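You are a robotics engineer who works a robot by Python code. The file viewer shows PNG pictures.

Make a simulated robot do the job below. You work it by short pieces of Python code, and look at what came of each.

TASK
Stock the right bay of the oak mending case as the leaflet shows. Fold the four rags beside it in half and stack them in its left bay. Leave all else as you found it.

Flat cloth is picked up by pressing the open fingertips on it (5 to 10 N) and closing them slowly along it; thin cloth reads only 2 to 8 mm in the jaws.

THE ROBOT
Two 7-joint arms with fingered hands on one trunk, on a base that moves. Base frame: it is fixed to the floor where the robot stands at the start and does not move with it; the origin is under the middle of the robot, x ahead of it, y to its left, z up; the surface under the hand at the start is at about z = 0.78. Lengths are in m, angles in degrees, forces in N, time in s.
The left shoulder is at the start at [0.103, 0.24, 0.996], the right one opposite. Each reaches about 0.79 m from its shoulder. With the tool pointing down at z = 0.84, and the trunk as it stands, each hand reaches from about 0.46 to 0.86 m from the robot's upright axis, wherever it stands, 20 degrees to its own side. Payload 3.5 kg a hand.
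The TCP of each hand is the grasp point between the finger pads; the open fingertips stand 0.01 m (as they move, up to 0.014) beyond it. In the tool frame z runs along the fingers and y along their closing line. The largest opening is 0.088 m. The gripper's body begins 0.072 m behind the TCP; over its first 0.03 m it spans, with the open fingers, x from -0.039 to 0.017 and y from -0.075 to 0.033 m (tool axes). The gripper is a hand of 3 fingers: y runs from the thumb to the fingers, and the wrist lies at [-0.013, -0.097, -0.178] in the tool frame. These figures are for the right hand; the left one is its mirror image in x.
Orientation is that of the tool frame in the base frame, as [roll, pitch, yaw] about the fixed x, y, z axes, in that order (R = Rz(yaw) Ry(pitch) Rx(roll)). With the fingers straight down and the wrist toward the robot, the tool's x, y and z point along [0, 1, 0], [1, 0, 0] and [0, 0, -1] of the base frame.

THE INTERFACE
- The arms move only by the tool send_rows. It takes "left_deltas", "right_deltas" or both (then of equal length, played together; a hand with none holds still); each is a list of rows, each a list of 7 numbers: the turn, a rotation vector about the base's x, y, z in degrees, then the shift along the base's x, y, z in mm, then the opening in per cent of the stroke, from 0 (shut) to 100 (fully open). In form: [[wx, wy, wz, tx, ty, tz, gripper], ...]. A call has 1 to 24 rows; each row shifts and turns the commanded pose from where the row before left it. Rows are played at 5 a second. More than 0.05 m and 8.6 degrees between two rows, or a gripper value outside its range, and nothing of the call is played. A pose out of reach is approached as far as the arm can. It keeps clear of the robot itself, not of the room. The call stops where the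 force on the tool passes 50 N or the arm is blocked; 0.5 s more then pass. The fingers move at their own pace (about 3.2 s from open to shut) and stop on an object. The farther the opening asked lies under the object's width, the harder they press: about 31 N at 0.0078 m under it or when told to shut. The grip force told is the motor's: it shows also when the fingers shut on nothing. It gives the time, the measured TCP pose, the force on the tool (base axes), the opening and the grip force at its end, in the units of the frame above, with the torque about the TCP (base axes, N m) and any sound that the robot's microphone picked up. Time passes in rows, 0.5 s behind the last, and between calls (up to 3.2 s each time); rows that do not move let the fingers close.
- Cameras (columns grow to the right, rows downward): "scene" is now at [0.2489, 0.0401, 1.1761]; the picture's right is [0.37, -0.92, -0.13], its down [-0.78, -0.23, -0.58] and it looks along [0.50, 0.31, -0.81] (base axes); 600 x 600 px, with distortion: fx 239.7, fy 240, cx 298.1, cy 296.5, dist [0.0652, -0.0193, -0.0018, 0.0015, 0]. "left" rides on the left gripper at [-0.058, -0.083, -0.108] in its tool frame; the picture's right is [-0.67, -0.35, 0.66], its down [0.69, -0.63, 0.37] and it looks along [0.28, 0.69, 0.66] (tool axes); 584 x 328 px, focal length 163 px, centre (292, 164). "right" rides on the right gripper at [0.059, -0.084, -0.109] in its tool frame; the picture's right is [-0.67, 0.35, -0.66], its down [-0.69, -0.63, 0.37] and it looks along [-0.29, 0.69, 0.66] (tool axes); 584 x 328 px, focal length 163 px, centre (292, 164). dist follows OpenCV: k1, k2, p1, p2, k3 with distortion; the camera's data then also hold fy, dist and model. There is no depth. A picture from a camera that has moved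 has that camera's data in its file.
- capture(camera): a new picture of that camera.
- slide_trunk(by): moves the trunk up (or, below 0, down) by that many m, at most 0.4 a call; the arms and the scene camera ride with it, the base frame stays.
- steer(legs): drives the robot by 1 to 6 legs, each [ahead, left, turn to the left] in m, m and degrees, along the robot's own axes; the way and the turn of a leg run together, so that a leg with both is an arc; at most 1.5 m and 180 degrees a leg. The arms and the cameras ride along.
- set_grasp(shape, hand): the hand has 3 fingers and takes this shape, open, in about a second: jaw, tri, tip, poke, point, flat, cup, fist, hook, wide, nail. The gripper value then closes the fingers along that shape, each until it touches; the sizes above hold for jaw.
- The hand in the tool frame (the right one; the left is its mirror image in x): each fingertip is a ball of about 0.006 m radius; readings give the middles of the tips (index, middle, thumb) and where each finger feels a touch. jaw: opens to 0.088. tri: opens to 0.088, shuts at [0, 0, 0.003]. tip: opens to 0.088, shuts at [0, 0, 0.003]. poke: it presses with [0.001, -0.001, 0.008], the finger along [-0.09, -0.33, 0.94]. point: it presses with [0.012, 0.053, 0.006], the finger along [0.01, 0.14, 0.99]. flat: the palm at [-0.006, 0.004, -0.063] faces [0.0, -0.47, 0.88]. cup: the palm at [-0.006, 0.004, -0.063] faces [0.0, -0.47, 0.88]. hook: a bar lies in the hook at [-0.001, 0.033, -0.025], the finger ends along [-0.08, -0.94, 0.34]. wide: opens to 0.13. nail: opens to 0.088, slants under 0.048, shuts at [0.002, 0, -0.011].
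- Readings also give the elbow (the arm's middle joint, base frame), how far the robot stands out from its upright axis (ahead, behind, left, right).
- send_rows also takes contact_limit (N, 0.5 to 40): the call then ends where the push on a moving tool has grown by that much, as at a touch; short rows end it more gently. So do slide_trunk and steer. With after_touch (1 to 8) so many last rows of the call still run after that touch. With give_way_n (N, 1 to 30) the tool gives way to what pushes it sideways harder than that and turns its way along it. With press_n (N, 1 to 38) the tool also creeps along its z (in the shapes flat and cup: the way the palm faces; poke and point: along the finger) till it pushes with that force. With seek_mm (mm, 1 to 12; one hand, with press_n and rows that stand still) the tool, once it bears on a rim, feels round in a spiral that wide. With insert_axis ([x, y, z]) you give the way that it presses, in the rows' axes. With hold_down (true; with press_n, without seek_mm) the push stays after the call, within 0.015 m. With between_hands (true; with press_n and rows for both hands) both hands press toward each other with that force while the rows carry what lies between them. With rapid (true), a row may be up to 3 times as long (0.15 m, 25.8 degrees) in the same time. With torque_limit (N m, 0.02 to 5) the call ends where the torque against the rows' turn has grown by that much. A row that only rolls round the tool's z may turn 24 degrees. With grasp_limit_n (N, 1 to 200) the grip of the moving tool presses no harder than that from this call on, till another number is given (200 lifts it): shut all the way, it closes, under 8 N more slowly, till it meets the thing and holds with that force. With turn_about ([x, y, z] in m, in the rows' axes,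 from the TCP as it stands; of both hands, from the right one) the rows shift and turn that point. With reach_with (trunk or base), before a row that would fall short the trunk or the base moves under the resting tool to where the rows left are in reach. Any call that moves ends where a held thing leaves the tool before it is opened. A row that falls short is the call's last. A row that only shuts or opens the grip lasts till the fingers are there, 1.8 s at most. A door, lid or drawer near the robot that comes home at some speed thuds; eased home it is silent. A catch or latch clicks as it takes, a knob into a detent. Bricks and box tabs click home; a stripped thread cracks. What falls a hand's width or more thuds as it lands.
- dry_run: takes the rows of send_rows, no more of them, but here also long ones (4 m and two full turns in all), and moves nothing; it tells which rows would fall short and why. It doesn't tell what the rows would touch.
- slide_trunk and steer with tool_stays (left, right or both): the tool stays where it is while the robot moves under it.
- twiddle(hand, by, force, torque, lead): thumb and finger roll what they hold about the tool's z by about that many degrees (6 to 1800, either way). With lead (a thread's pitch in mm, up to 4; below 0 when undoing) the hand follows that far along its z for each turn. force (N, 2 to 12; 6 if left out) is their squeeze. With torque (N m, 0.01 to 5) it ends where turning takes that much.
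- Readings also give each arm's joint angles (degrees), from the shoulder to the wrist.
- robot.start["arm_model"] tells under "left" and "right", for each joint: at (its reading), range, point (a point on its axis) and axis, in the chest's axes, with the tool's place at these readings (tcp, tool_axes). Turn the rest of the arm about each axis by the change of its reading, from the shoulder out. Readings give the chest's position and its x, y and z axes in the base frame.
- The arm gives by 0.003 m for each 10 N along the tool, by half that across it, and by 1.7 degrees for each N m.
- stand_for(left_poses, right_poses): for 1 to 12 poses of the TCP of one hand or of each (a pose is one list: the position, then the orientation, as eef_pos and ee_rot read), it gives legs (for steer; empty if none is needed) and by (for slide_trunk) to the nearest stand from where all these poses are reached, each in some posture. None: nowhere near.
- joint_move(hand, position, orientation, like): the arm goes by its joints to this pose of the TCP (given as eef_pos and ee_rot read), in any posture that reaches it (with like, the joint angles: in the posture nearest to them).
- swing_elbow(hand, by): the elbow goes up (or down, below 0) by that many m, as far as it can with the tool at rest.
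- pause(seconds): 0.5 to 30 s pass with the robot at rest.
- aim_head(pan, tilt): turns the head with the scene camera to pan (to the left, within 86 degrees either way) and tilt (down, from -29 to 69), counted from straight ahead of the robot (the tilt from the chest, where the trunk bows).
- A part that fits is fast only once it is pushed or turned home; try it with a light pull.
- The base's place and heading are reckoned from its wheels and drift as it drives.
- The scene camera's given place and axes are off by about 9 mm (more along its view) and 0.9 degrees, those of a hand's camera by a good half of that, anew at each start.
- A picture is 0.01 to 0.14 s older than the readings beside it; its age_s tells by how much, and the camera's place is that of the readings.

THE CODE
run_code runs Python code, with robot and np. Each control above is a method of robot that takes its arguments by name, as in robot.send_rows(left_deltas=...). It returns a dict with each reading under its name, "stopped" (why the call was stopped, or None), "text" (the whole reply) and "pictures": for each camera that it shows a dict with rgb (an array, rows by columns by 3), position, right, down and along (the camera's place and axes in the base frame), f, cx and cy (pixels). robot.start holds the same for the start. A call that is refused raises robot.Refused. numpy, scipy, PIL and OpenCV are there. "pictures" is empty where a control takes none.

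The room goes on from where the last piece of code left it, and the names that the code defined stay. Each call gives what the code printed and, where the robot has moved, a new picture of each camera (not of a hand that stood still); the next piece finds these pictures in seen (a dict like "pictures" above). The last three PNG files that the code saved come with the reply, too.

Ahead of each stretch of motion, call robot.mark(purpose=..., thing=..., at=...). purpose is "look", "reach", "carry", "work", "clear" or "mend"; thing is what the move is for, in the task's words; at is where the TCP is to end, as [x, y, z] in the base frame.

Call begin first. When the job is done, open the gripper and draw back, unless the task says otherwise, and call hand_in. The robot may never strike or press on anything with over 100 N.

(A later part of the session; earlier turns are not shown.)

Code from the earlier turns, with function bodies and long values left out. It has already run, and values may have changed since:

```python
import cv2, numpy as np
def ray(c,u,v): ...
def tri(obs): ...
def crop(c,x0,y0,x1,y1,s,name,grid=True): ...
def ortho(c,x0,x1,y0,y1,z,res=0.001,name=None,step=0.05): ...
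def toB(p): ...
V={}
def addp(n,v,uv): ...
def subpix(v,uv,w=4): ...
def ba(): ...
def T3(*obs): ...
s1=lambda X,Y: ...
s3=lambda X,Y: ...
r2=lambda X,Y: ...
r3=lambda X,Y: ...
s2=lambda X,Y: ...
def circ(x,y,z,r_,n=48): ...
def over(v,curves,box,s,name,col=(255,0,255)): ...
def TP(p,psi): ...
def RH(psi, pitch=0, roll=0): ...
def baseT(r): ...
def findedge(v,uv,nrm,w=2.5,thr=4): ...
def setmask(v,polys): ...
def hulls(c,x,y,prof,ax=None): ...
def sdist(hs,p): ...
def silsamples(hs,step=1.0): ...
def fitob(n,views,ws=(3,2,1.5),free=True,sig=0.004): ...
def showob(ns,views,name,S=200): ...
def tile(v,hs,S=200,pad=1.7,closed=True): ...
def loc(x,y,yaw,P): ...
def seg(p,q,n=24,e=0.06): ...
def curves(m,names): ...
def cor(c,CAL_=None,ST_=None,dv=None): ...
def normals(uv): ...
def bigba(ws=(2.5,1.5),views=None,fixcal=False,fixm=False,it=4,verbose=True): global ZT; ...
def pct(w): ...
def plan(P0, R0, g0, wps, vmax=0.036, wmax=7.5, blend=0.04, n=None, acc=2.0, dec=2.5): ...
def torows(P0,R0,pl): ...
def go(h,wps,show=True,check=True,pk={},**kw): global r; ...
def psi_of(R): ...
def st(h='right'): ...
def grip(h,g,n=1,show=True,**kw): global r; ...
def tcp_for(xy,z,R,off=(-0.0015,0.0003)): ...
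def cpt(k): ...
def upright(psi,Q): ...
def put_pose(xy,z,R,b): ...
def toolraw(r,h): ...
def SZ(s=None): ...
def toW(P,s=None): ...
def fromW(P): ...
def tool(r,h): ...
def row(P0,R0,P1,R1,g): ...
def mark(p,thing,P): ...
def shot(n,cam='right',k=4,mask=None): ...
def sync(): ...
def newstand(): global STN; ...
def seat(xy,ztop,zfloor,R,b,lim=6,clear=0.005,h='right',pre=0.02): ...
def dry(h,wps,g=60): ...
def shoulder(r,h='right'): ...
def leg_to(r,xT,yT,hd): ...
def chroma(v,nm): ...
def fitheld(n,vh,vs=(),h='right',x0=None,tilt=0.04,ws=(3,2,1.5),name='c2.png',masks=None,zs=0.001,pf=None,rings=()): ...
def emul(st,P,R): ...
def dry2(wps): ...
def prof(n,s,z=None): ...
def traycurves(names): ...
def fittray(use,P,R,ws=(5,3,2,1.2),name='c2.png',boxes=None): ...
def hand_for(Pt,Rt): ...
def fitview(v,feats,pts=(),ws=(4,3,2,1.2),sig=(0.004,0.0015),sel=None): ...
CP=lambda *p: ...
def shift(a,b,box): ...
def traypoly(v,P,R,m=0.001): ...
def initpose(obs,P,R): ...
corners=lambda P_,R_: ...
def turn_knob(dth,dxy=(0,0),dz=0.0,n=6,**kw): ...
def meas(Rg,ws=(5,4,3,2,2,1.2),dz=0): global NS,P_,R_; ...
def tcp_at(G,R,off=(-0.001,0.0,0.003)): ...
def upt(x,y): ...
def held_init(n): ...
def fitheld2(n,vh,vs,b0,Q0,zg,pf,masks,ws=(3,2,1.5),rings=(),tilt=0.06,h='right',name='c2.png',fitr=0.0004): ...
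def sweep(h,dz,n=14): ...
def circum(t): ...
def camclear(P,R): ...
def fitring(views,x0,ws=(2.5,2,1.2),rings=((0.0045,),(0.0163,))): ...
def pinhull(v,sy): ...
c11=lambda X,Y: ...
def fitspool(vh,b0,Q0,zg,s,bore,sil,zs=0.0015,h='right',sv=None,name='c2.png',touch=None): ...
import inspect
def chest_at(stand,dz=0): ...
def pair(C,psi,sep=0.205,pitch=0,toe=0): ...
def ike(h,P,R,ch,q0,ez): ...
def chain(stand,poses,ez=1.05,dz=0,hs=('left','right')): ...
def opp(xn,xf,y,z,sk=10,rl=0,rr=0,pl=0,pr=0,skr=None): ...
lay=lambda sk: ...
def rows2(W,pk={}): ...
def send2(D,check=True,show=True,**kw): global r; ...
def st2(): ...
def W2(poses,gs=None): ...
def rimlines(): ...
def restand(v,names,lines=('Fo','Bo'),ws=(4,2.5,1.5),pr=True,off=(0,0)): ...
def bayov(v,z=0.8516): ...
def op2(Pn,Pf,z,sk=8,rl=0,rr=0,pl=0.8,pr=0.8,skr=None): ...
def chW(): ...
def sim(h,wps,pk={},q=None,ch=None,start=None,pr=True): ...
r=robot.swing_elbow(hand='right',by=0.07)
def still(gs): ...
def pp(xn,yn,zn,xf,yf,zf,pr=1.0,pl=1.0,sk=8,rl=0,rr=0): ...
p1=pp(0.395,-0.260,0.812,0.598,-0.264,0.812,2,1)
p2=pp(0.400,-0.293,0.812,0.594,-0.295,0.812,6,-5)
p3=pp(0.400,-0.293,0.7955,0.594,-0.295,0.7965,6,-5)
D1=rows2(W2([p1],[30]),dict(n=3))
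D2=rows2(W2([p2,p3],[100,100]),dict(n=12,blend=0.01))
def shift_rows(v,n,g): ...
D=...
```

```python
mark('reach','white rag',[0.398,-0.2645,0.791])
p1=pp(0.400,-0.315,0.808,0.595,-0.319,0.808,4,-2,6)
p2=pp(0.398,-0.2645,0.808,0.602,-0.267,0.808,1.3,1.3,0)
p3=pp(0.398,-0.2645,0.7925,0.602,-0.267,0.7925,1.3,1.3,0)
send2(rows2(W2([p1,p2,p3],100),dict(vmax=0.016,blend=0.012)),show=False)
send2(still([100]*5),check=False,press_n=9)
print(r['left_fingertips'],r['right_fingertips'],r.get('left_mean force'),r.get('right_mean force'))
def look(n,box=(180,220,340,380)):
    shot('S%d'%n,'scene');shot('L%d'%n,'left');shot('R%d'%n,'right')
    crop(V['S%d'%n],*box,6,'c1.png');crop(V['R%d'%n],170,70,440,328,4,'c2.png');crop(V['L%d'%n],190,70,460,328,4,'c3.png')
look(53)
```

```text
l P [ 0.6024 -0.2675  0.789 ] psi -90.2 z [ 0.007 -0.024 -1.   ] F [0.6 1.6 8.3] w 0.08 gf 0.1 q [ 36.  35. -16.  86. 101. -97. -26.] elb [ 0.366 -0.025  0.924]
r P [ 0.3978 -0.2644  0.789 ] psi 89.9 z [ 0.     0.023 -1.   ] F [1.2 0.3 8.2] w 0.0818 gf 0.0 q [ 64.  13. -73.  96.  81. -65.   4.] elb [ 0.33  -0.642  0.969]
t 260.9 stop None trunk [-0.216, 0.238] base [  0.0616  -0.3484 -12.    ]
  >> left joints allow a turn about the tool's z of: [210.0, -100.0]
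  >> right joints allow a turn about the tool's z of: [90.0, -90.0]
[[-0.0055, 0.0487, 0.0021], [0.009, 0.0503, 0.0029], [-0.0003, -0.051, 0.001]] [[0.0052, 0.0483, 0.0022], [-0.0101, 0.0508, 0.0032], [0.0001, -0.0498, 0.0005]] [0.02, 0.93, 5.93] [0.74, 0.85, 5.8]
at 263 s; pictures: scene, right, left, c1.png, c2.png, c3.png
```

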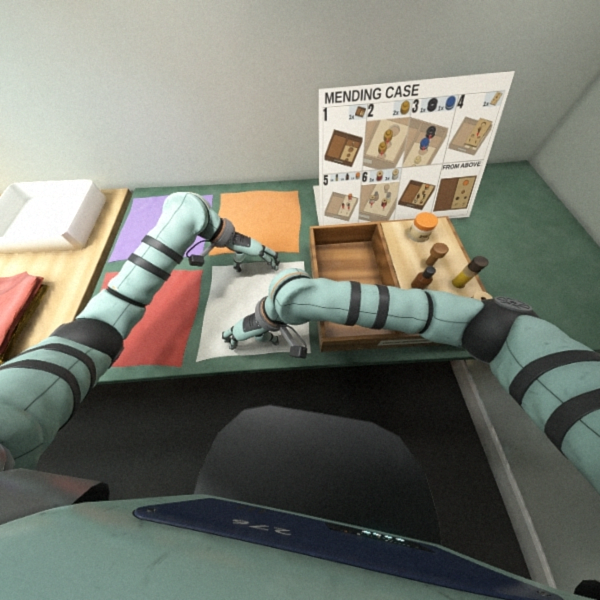

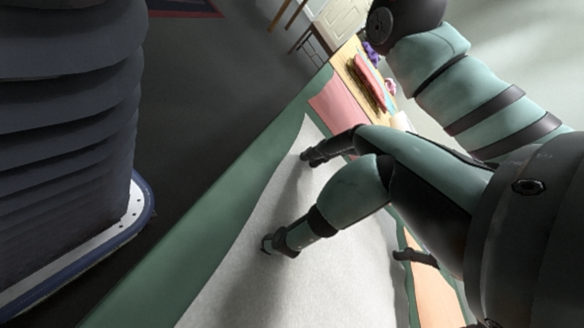

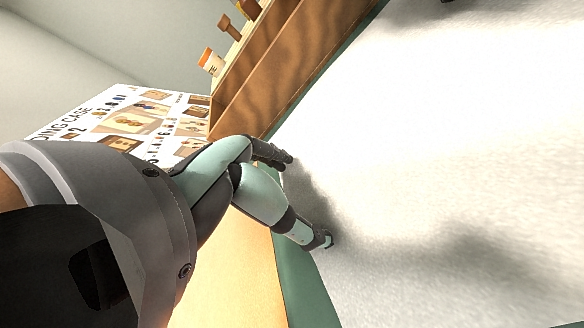

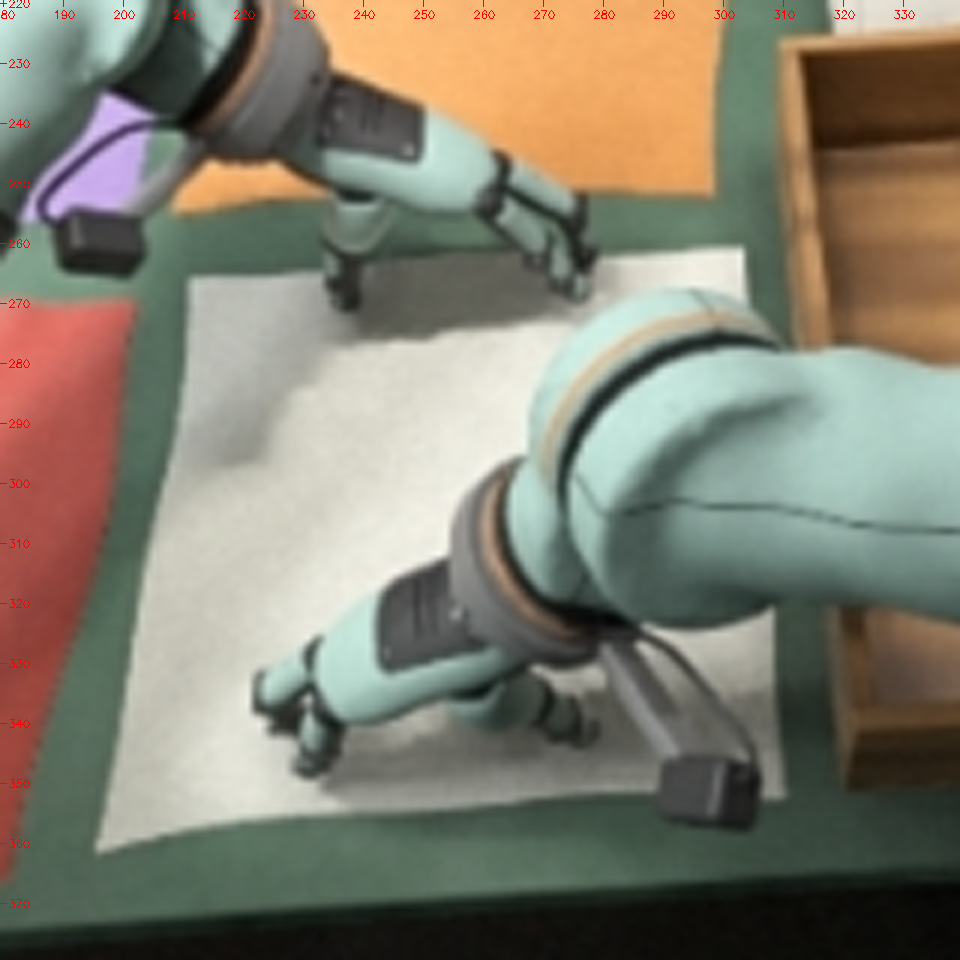

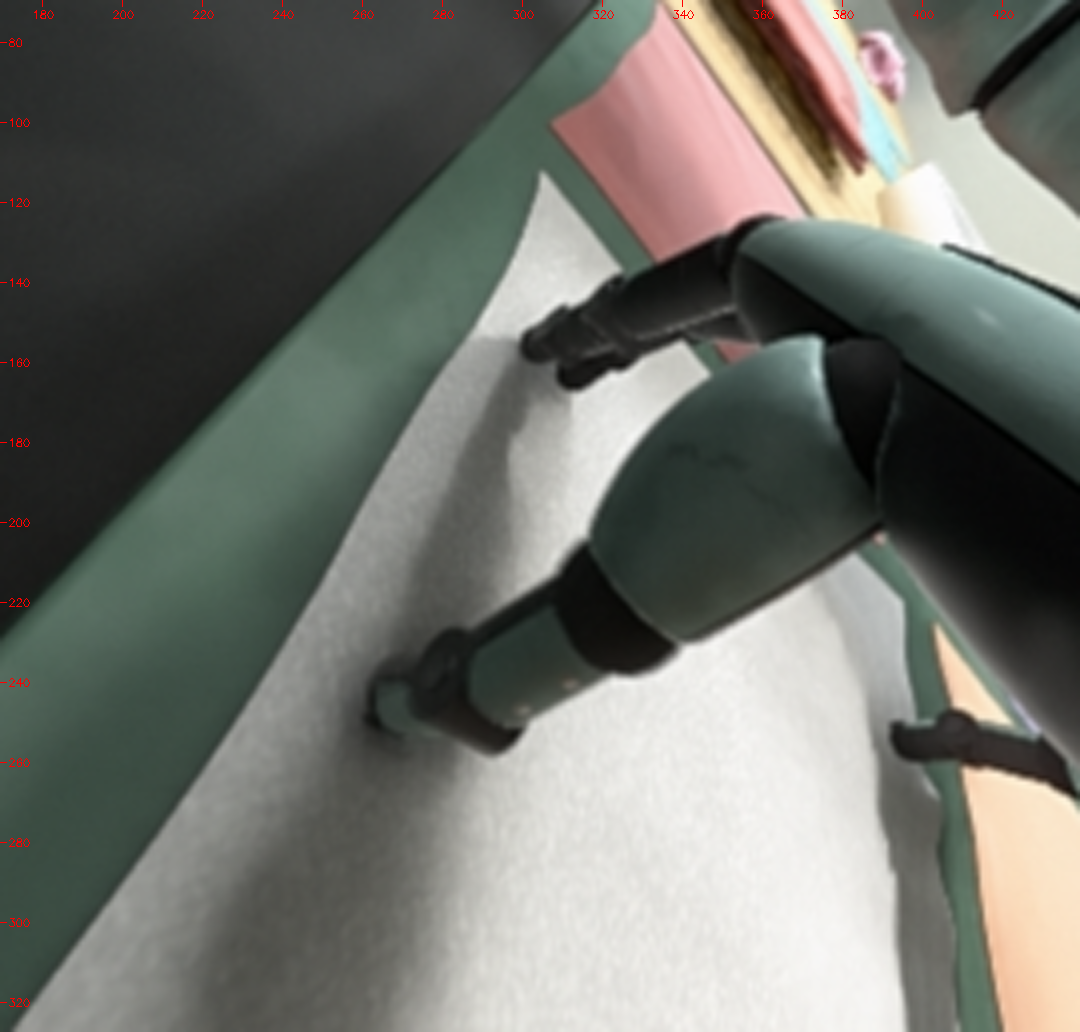

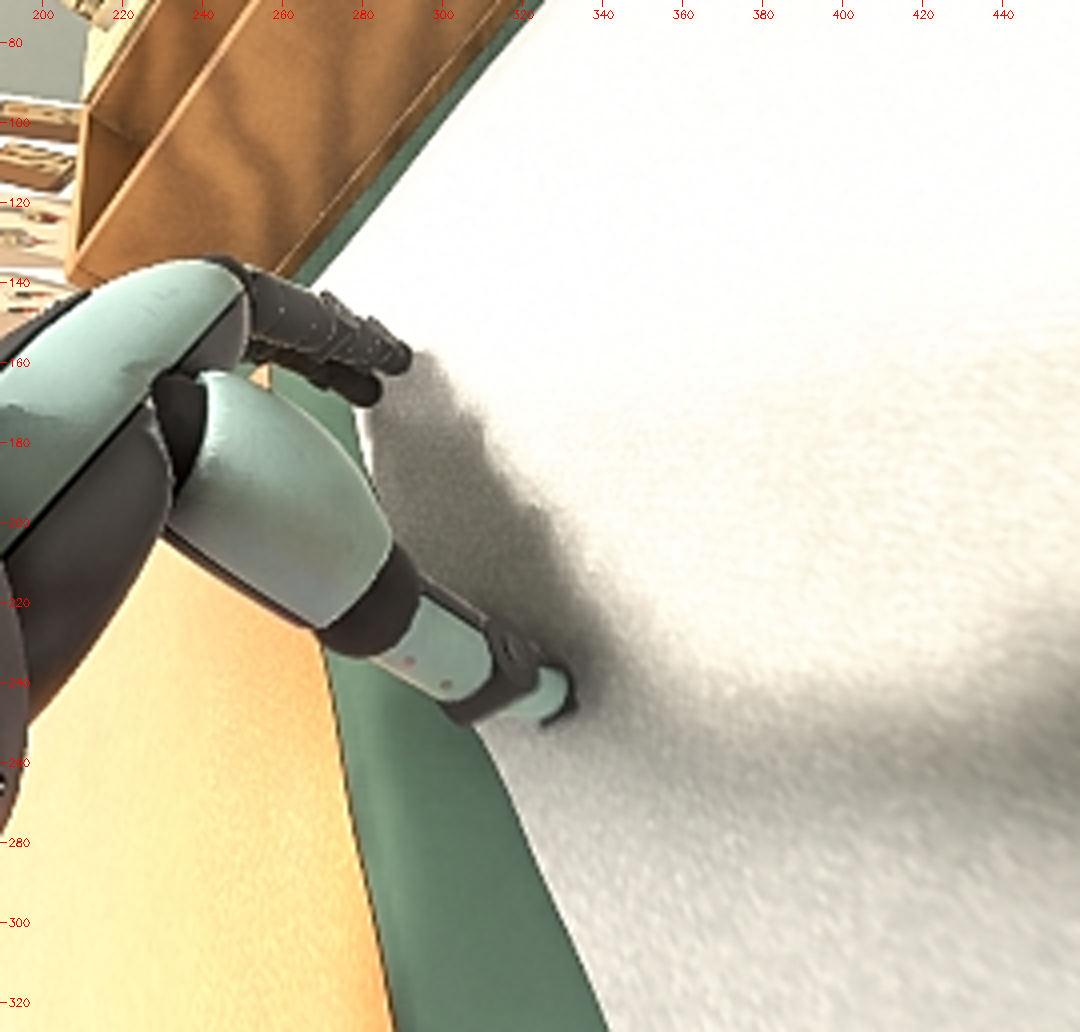

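```python
mark('work','white rag',[0.398,-0.2645,0.789])
send2(still(np.linspace(95,60,8)),check=False)
print(r['left_fingertips'],r['right_fingertips'],r.get('left_mean force'),r.get('right_mean force'))
look(54)
```

```text
l P [ 0.6018 -0.2688  0.7887] psi -90.3 z [ 0.005 -0.021 -1.   ] F [-0.7 -1.9  4.1] w 0.0251 gf 3.9 q [ 36.  34. -16.  86. 101. -97. -26.] elb [ 0.366 -0.026  0.924]
r P [ 0.3974 -0.2638  0.7906] psi 89.9 z [-0.002  0.019 -1.   ] F [-0.1  1.6 12.3] w 0.0561 gf 17.6 q [ 64.  13. -73.  96.  81. -65.   4.] elb [ 0.33  -0.641  0.97 ]
t 272.2 stop None trunk [-0.216, 0.238] base [  0.0616  -0.3484 -12.    ]
  >> left joints allow a turn about the tool's z of: [210.0, -100.0]
  >> right joints allow a turn about the tool's z of: [90.0, -90.0]
[[-0.003, 0.0116, 0.0018], [0.0091, 0.0182, 0.0014], [-0.0008, -0.0108, -0.0001]] [[0.0054, 0.0314, 0.0027], [-0.0091, 0.0327, 0.0035], [0.0003, -0.0329, 0.0014]] [1.06, -1.71, 8.74] [-0.16, 0.22, 8.6]
at 273 s; pictures: scene, right, left, c1.png, c2.png, c3.png
```

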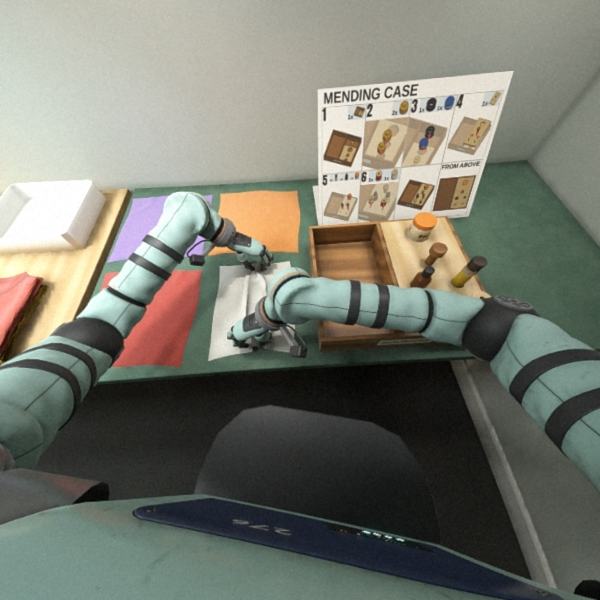

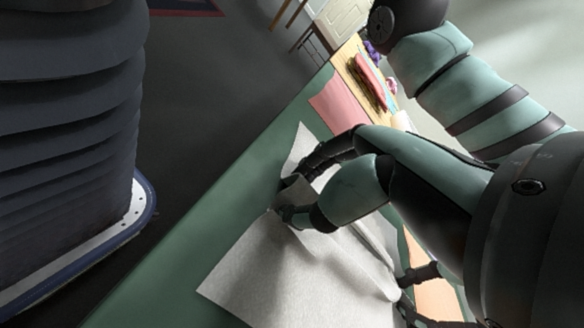

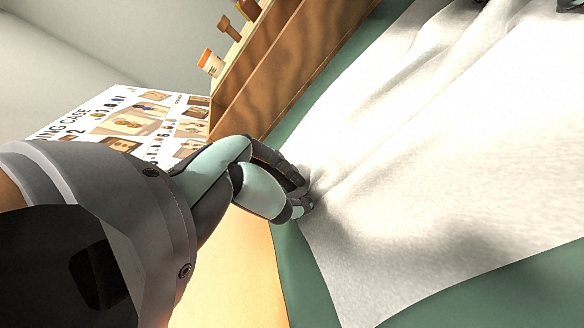

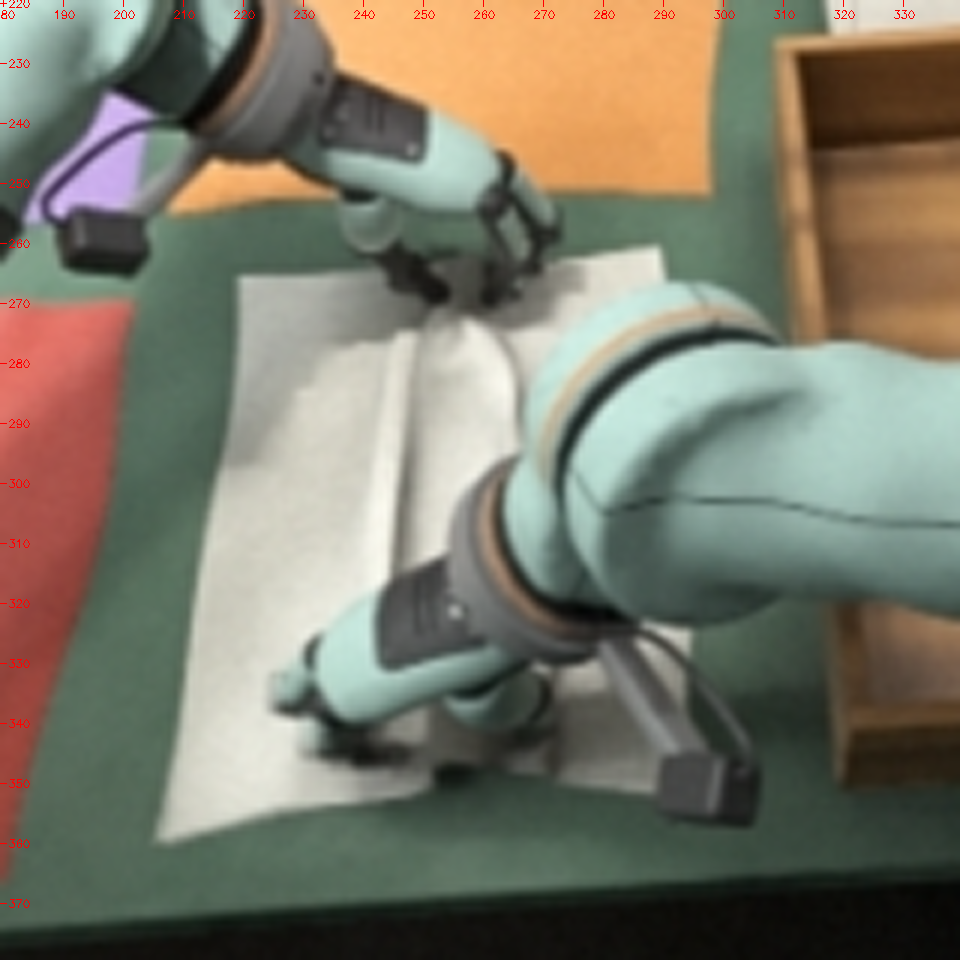

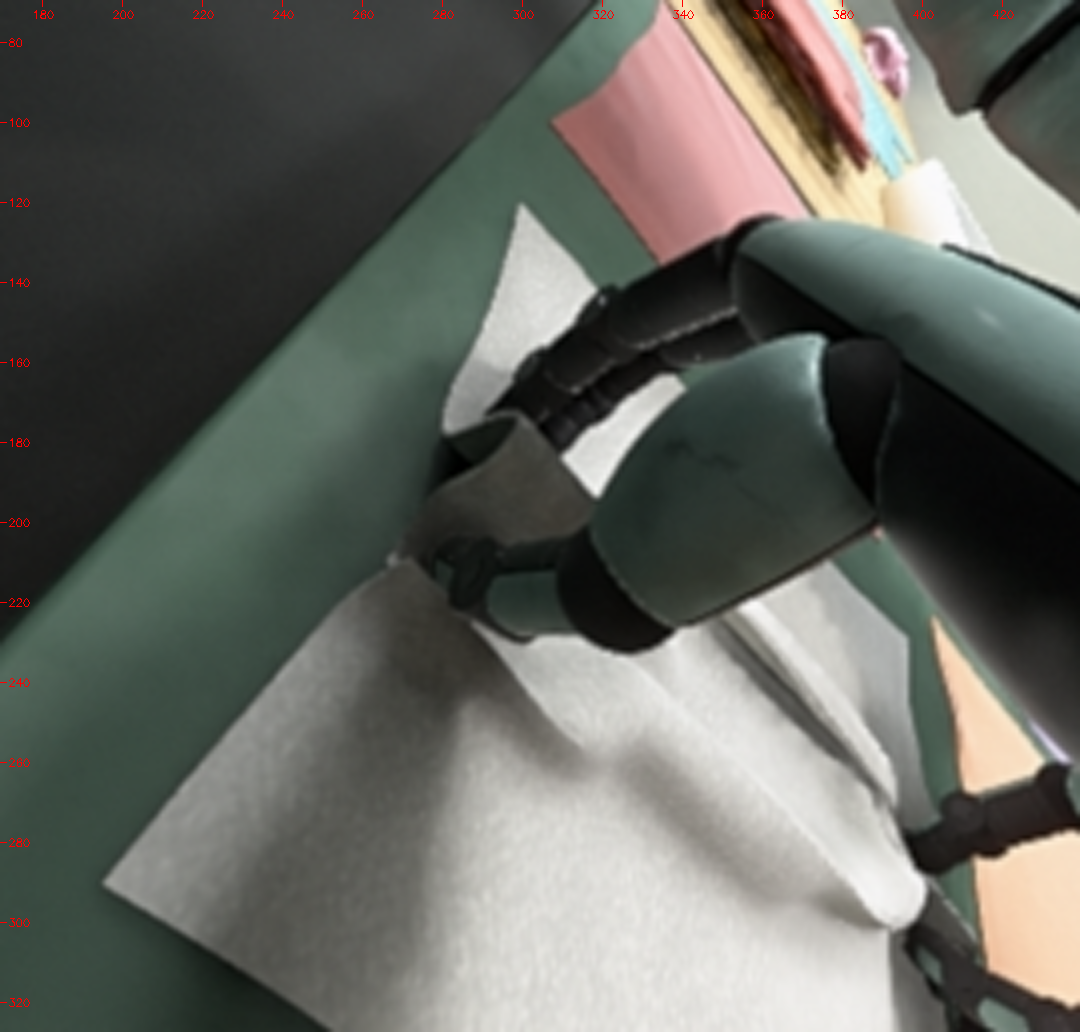

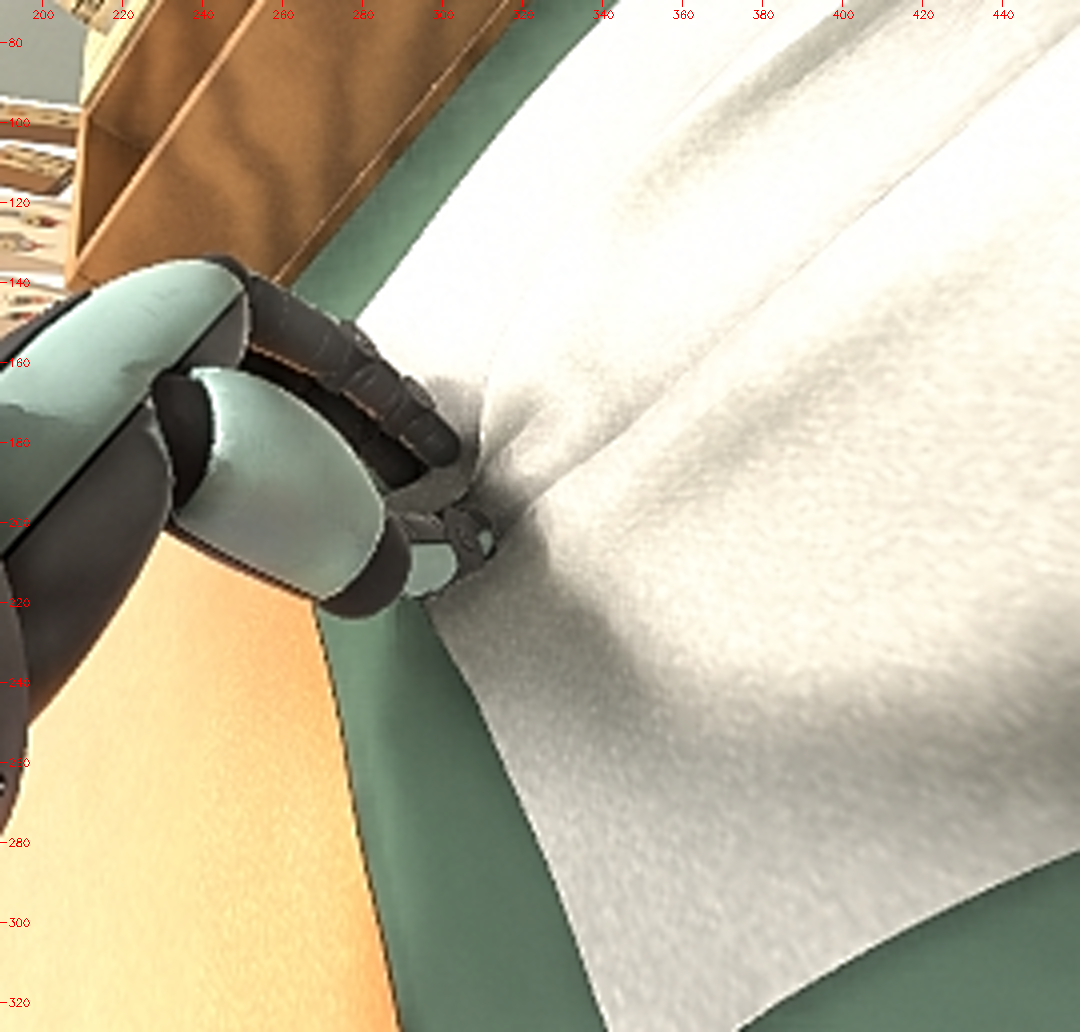

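```python
send2(still([0]),check=False)
print(r['left_fingertips'],r['right_fingertips'],r.get('left_mean force'),r.get('right_mean force'))
look(55)
```

```text
l P [ 0.6016 -0.2684  0.7891] psi -90.3 z [ 0.005 -0.023 -1.   ] F [-1.3 -1.1  5.9] w 0.0105 gf 30.7 q [ 36.  34. -16.  86. 101. -97. -26.] elb [ 0.366 -0.025  0.924]
r P [ 0.3973 -0.2643  0.7884] psi 89.9 z [-0.003  0.026 -1.   ] F [-1.7 -1.6  5.3] w 0.0133 gf 30.8 q [ 64.  13. -73.  96.  81. -65.   4.] elb [ 0.329 -0.642  0.968]
t 273.7 stop None trunk [-0.216, 0.238] base [  0.0616  -0.3482 -12.    ]
  >> left joints allow a turn about the tool's z of: [210.0, -100.0]
  >> right joints allow a turn about the tool's z of: [90.0, -90.0]
[[-0.0052, 0.0073, 0.0028], [0.0093, 0.0092, 0.0021], [0.0002, -0.0049, -0.0007]] [[0.0071, 0.0063, 0.0016], [-0.009, 0.0108, 0.0013], [-0.0011, 0.0022, -0.0037]] [-0.14, -3.31, 5.71] [1.37, -1.74, 7.81]
at 275 s; pictures: scene, right, left, c1.png, c2.png, c3.png
```

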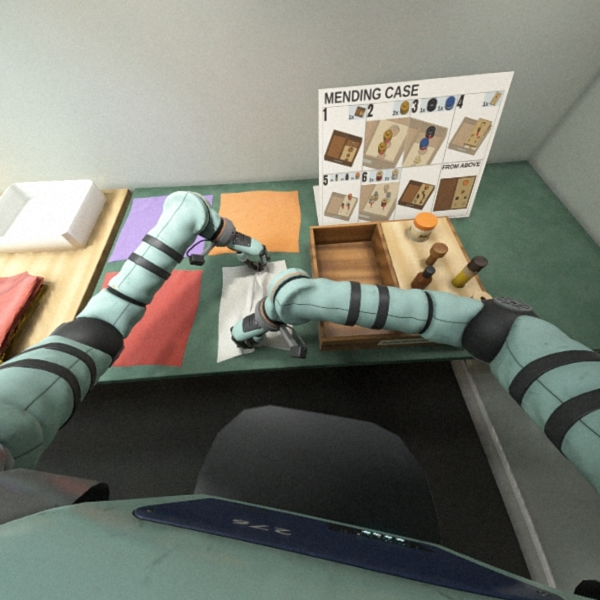

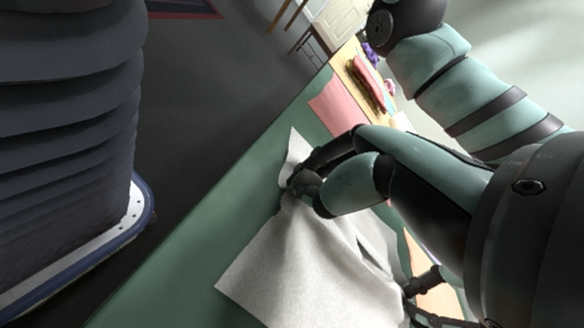

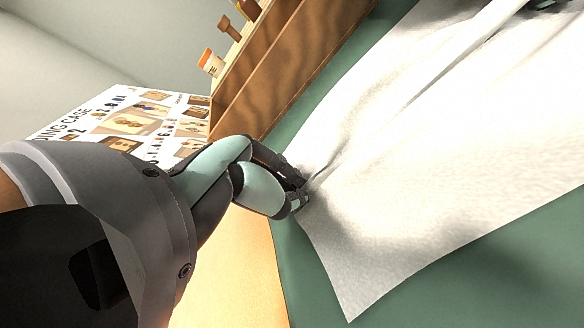

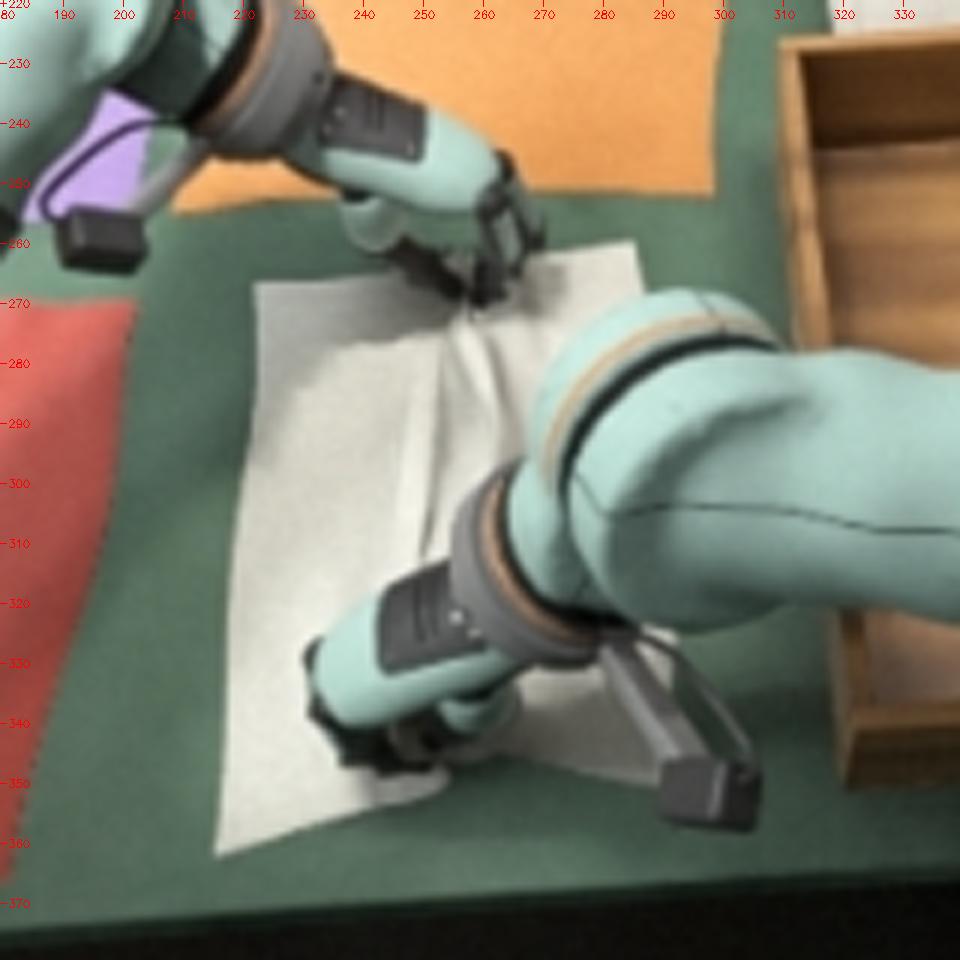

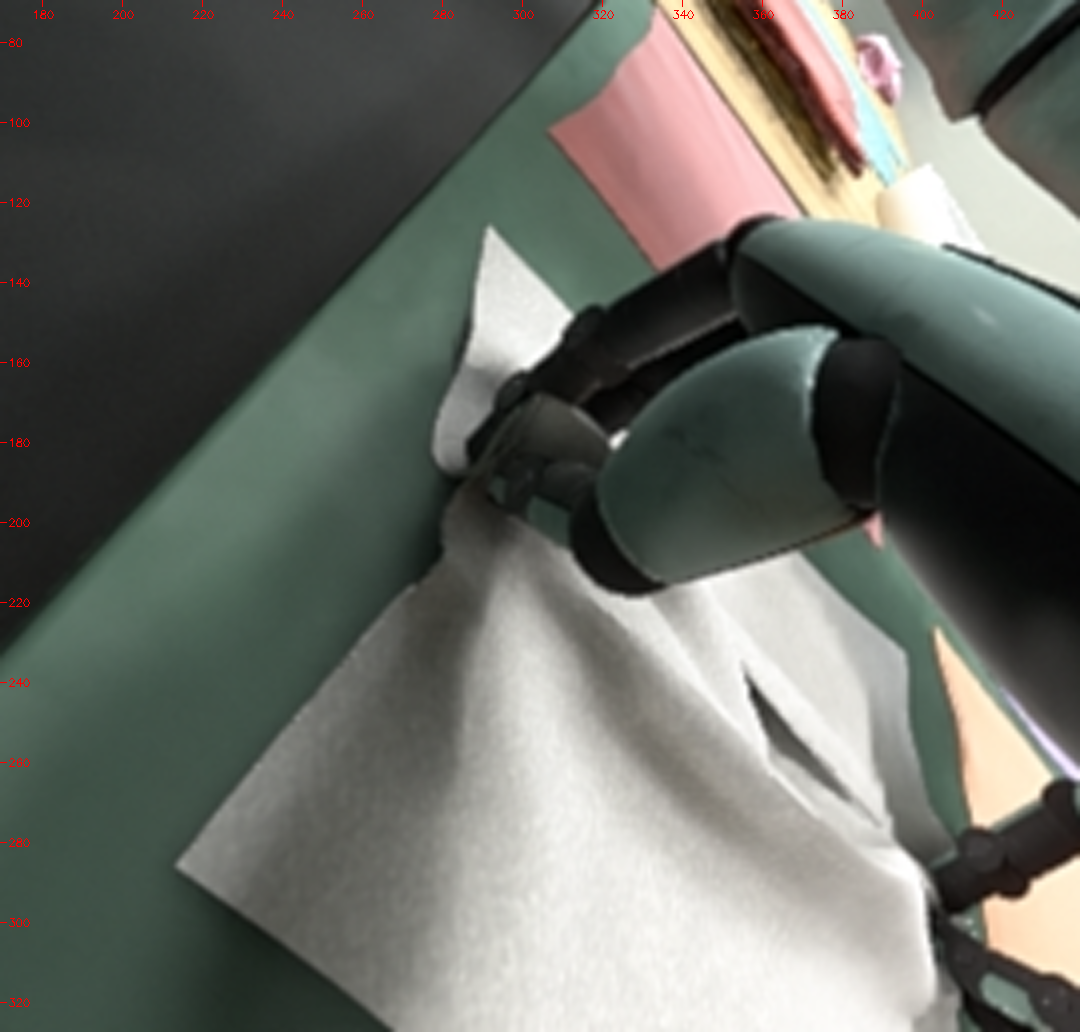

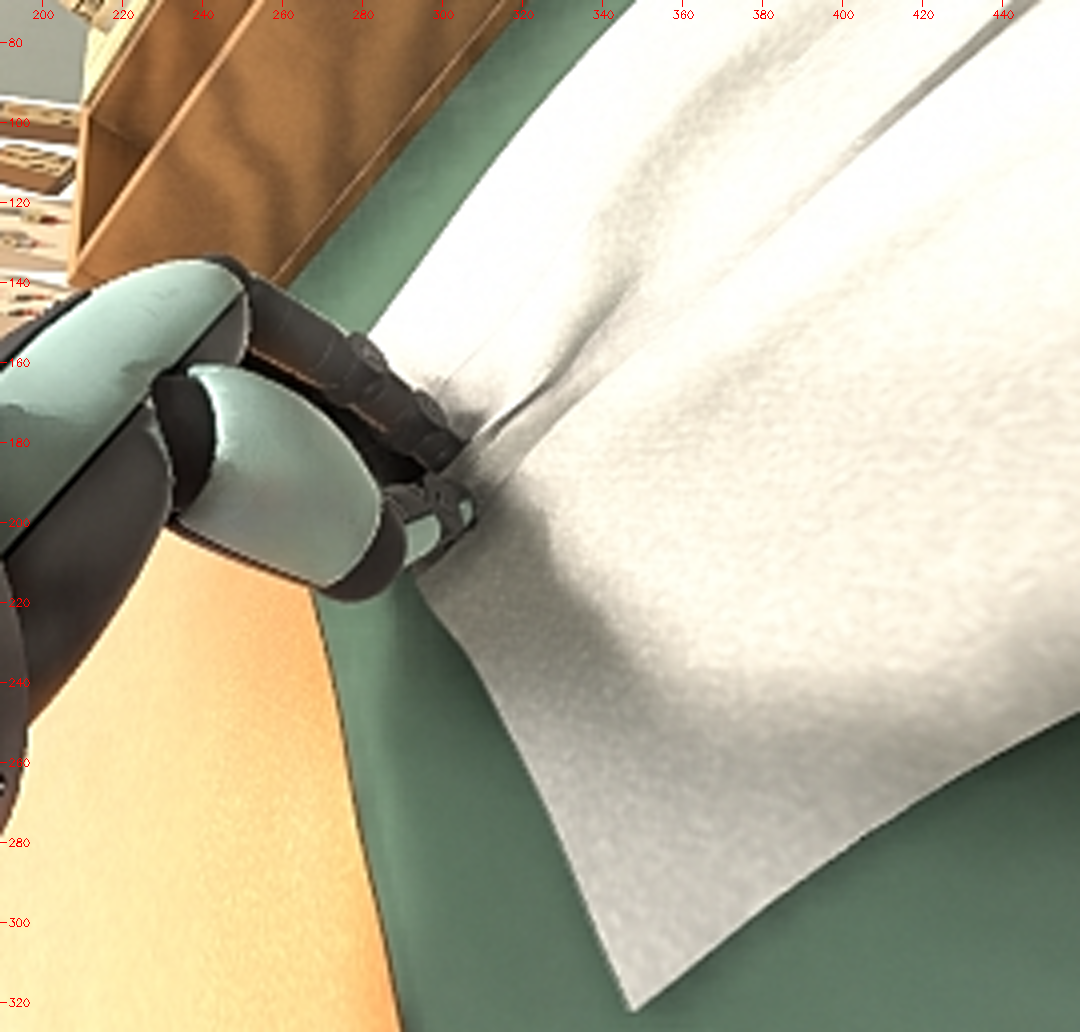

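```python
mark('work','white rag',[0.40,-0.27,0.93])
p1=pp(0.400,-0.2645,0.93,0.602,-0.267,0.93,1.3,1.3,0)
send2(rows2(W2([p1],0),dict(vmax=0.022,acc=4)))
print(r['left_fingertips'],r['right_fingertips'])
look(56,(170,180,370,380))
```

```text
l P [ 0.6027 -0.2658  0.9269] psi -90.2 z [-0.005 -0.021 -1.   ] F [-0.2 -0.7 -0.8] w 0.0 gf 31.5 q [  47.   46.  -17.   96.  118. -106.   -6.] elb [0.41  0.004 0.994]
r P [ 0.4008 -0.2641  0.9285] psi 90.0 z [-0.002  0.023 -1.   ] F [-0.1 -0.7  1. ] w 0.0019 gf 30.7 q [ 80.  18. -65. 106.  96. -74.  19.] elb [ 0.373 -0.647  1.059]
t 277.4 stop None trunk [-0.216, 0.238] base [  0.0616  -0.3484 -12.    ]
  >> left joints allow a turn about the tool's z of: [70.0, -120.0]
  >> right joints allow a turn about the tool's z of: [100.0, -100.0]
[[-0.0073, 0.006, 0.0044], [0.0097, 0.0018, 0.002], [-0.0019, -0.0037, 0.0021]] [[0.0054, 0.0059, 0.0031], [-0.0125, 0.0078, 0.0023], [-0.0031, 0.003, -0.0022]]
at 279 s; pictures: scene, right, left, c1.png, c2.png, c3.png
```

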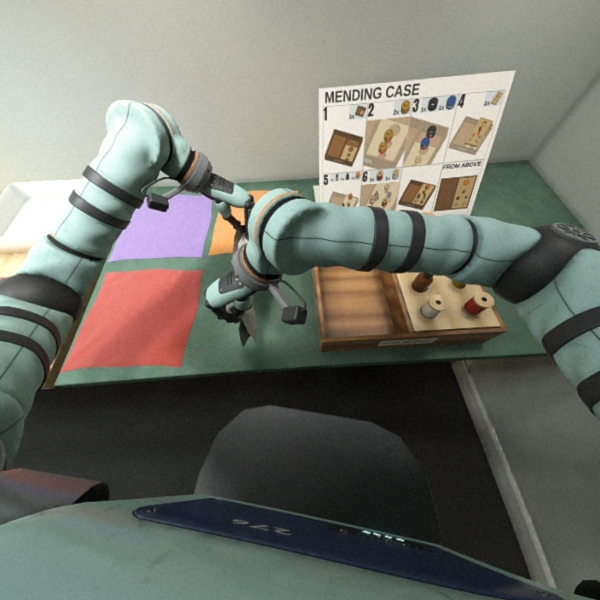

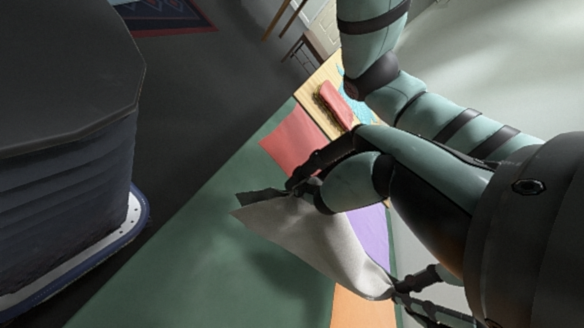

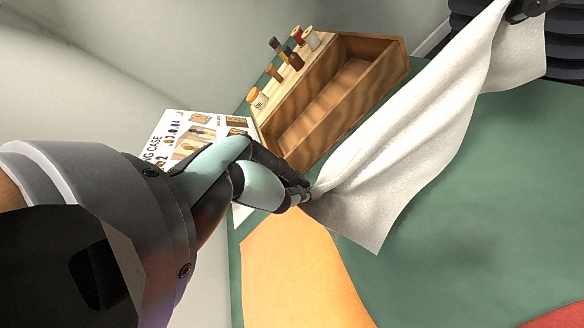

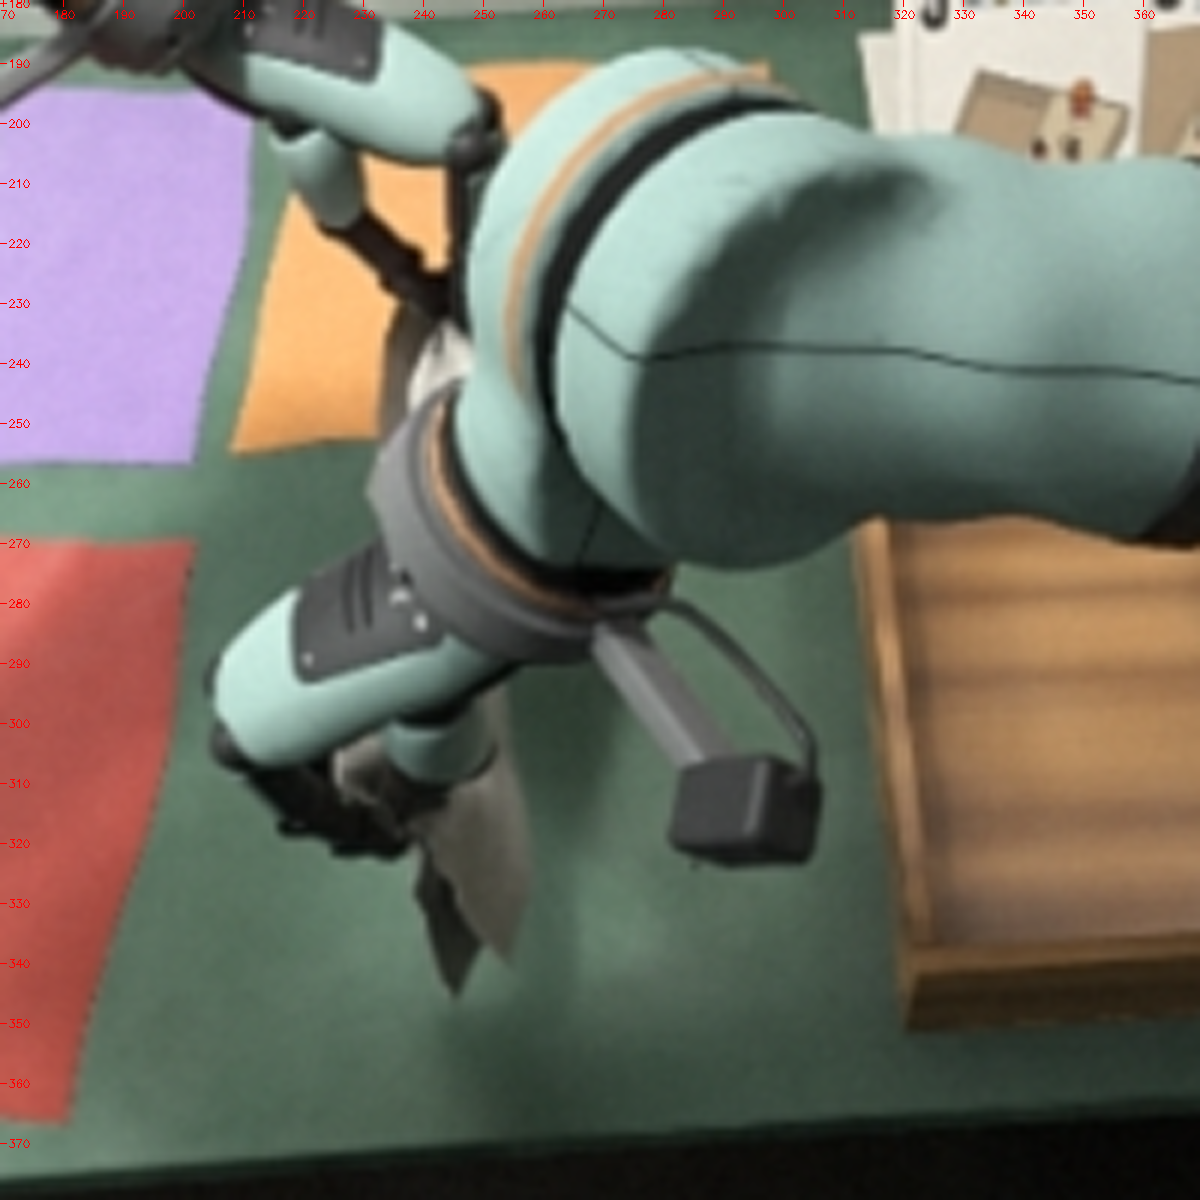

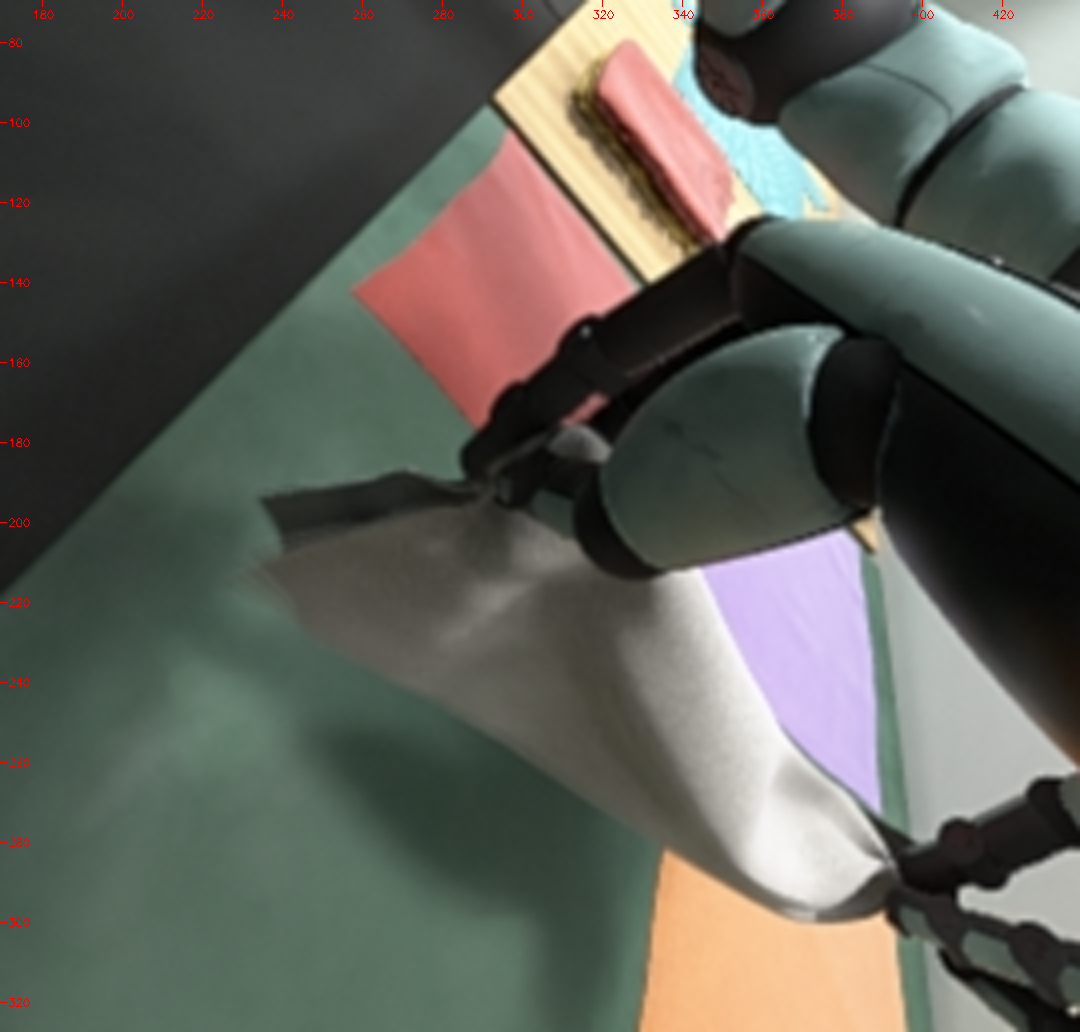

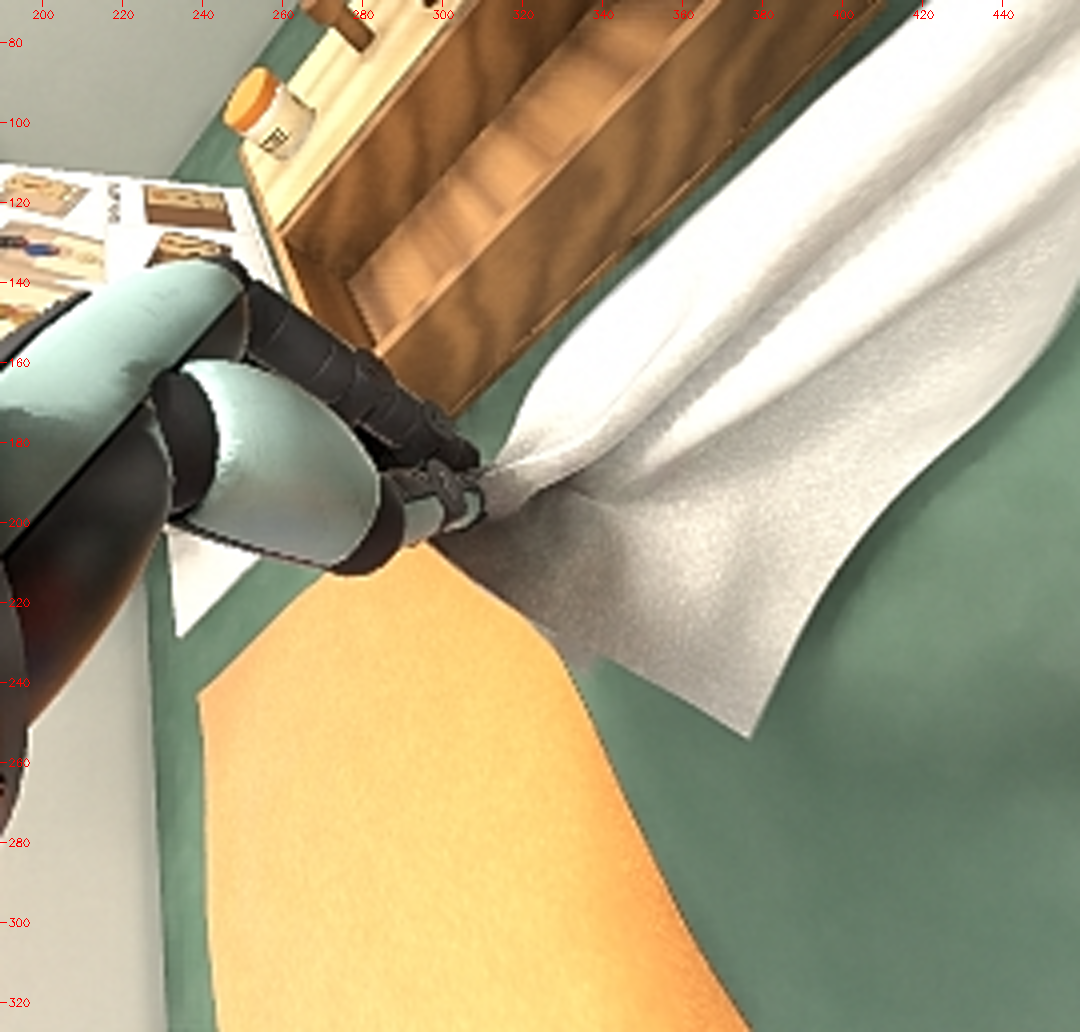

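```python
shot('S57','scene',2);shot('L57','left',2);shot('R57','right',2)
def gam(c,g=0.7):
    return (255*(c['rgb']/255.)**g).astype(np.uint8)
crop(gam(V['R57']),210,160,420,320,6,'c1.png');crop(V['L57'],280,0,584,280,4,'c2.png')
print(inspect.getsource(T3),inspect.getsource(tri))
def ony(v,u,w,y):
    c=cor(v);d=ray(c,u,w);o=np.array(c['position']);return o+d*(y-o[1])/d[1]
print(tri([(cor('S56'),(245.5,345.5)),(cor('R56'),(234.5,194))]) if False else '')
```

```text
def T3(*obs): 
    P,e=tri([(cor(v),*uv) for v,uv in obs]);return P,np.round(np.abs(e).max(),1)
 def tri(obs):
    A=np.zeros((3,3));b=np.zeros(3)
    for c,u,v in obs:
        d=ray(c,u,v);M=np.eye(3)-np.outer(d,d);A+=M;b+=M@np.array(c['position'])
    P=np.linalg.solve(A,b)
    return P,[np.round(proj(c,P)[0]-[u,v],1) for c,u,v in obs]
at 283 s; pictures: c1.png, c2.png
```

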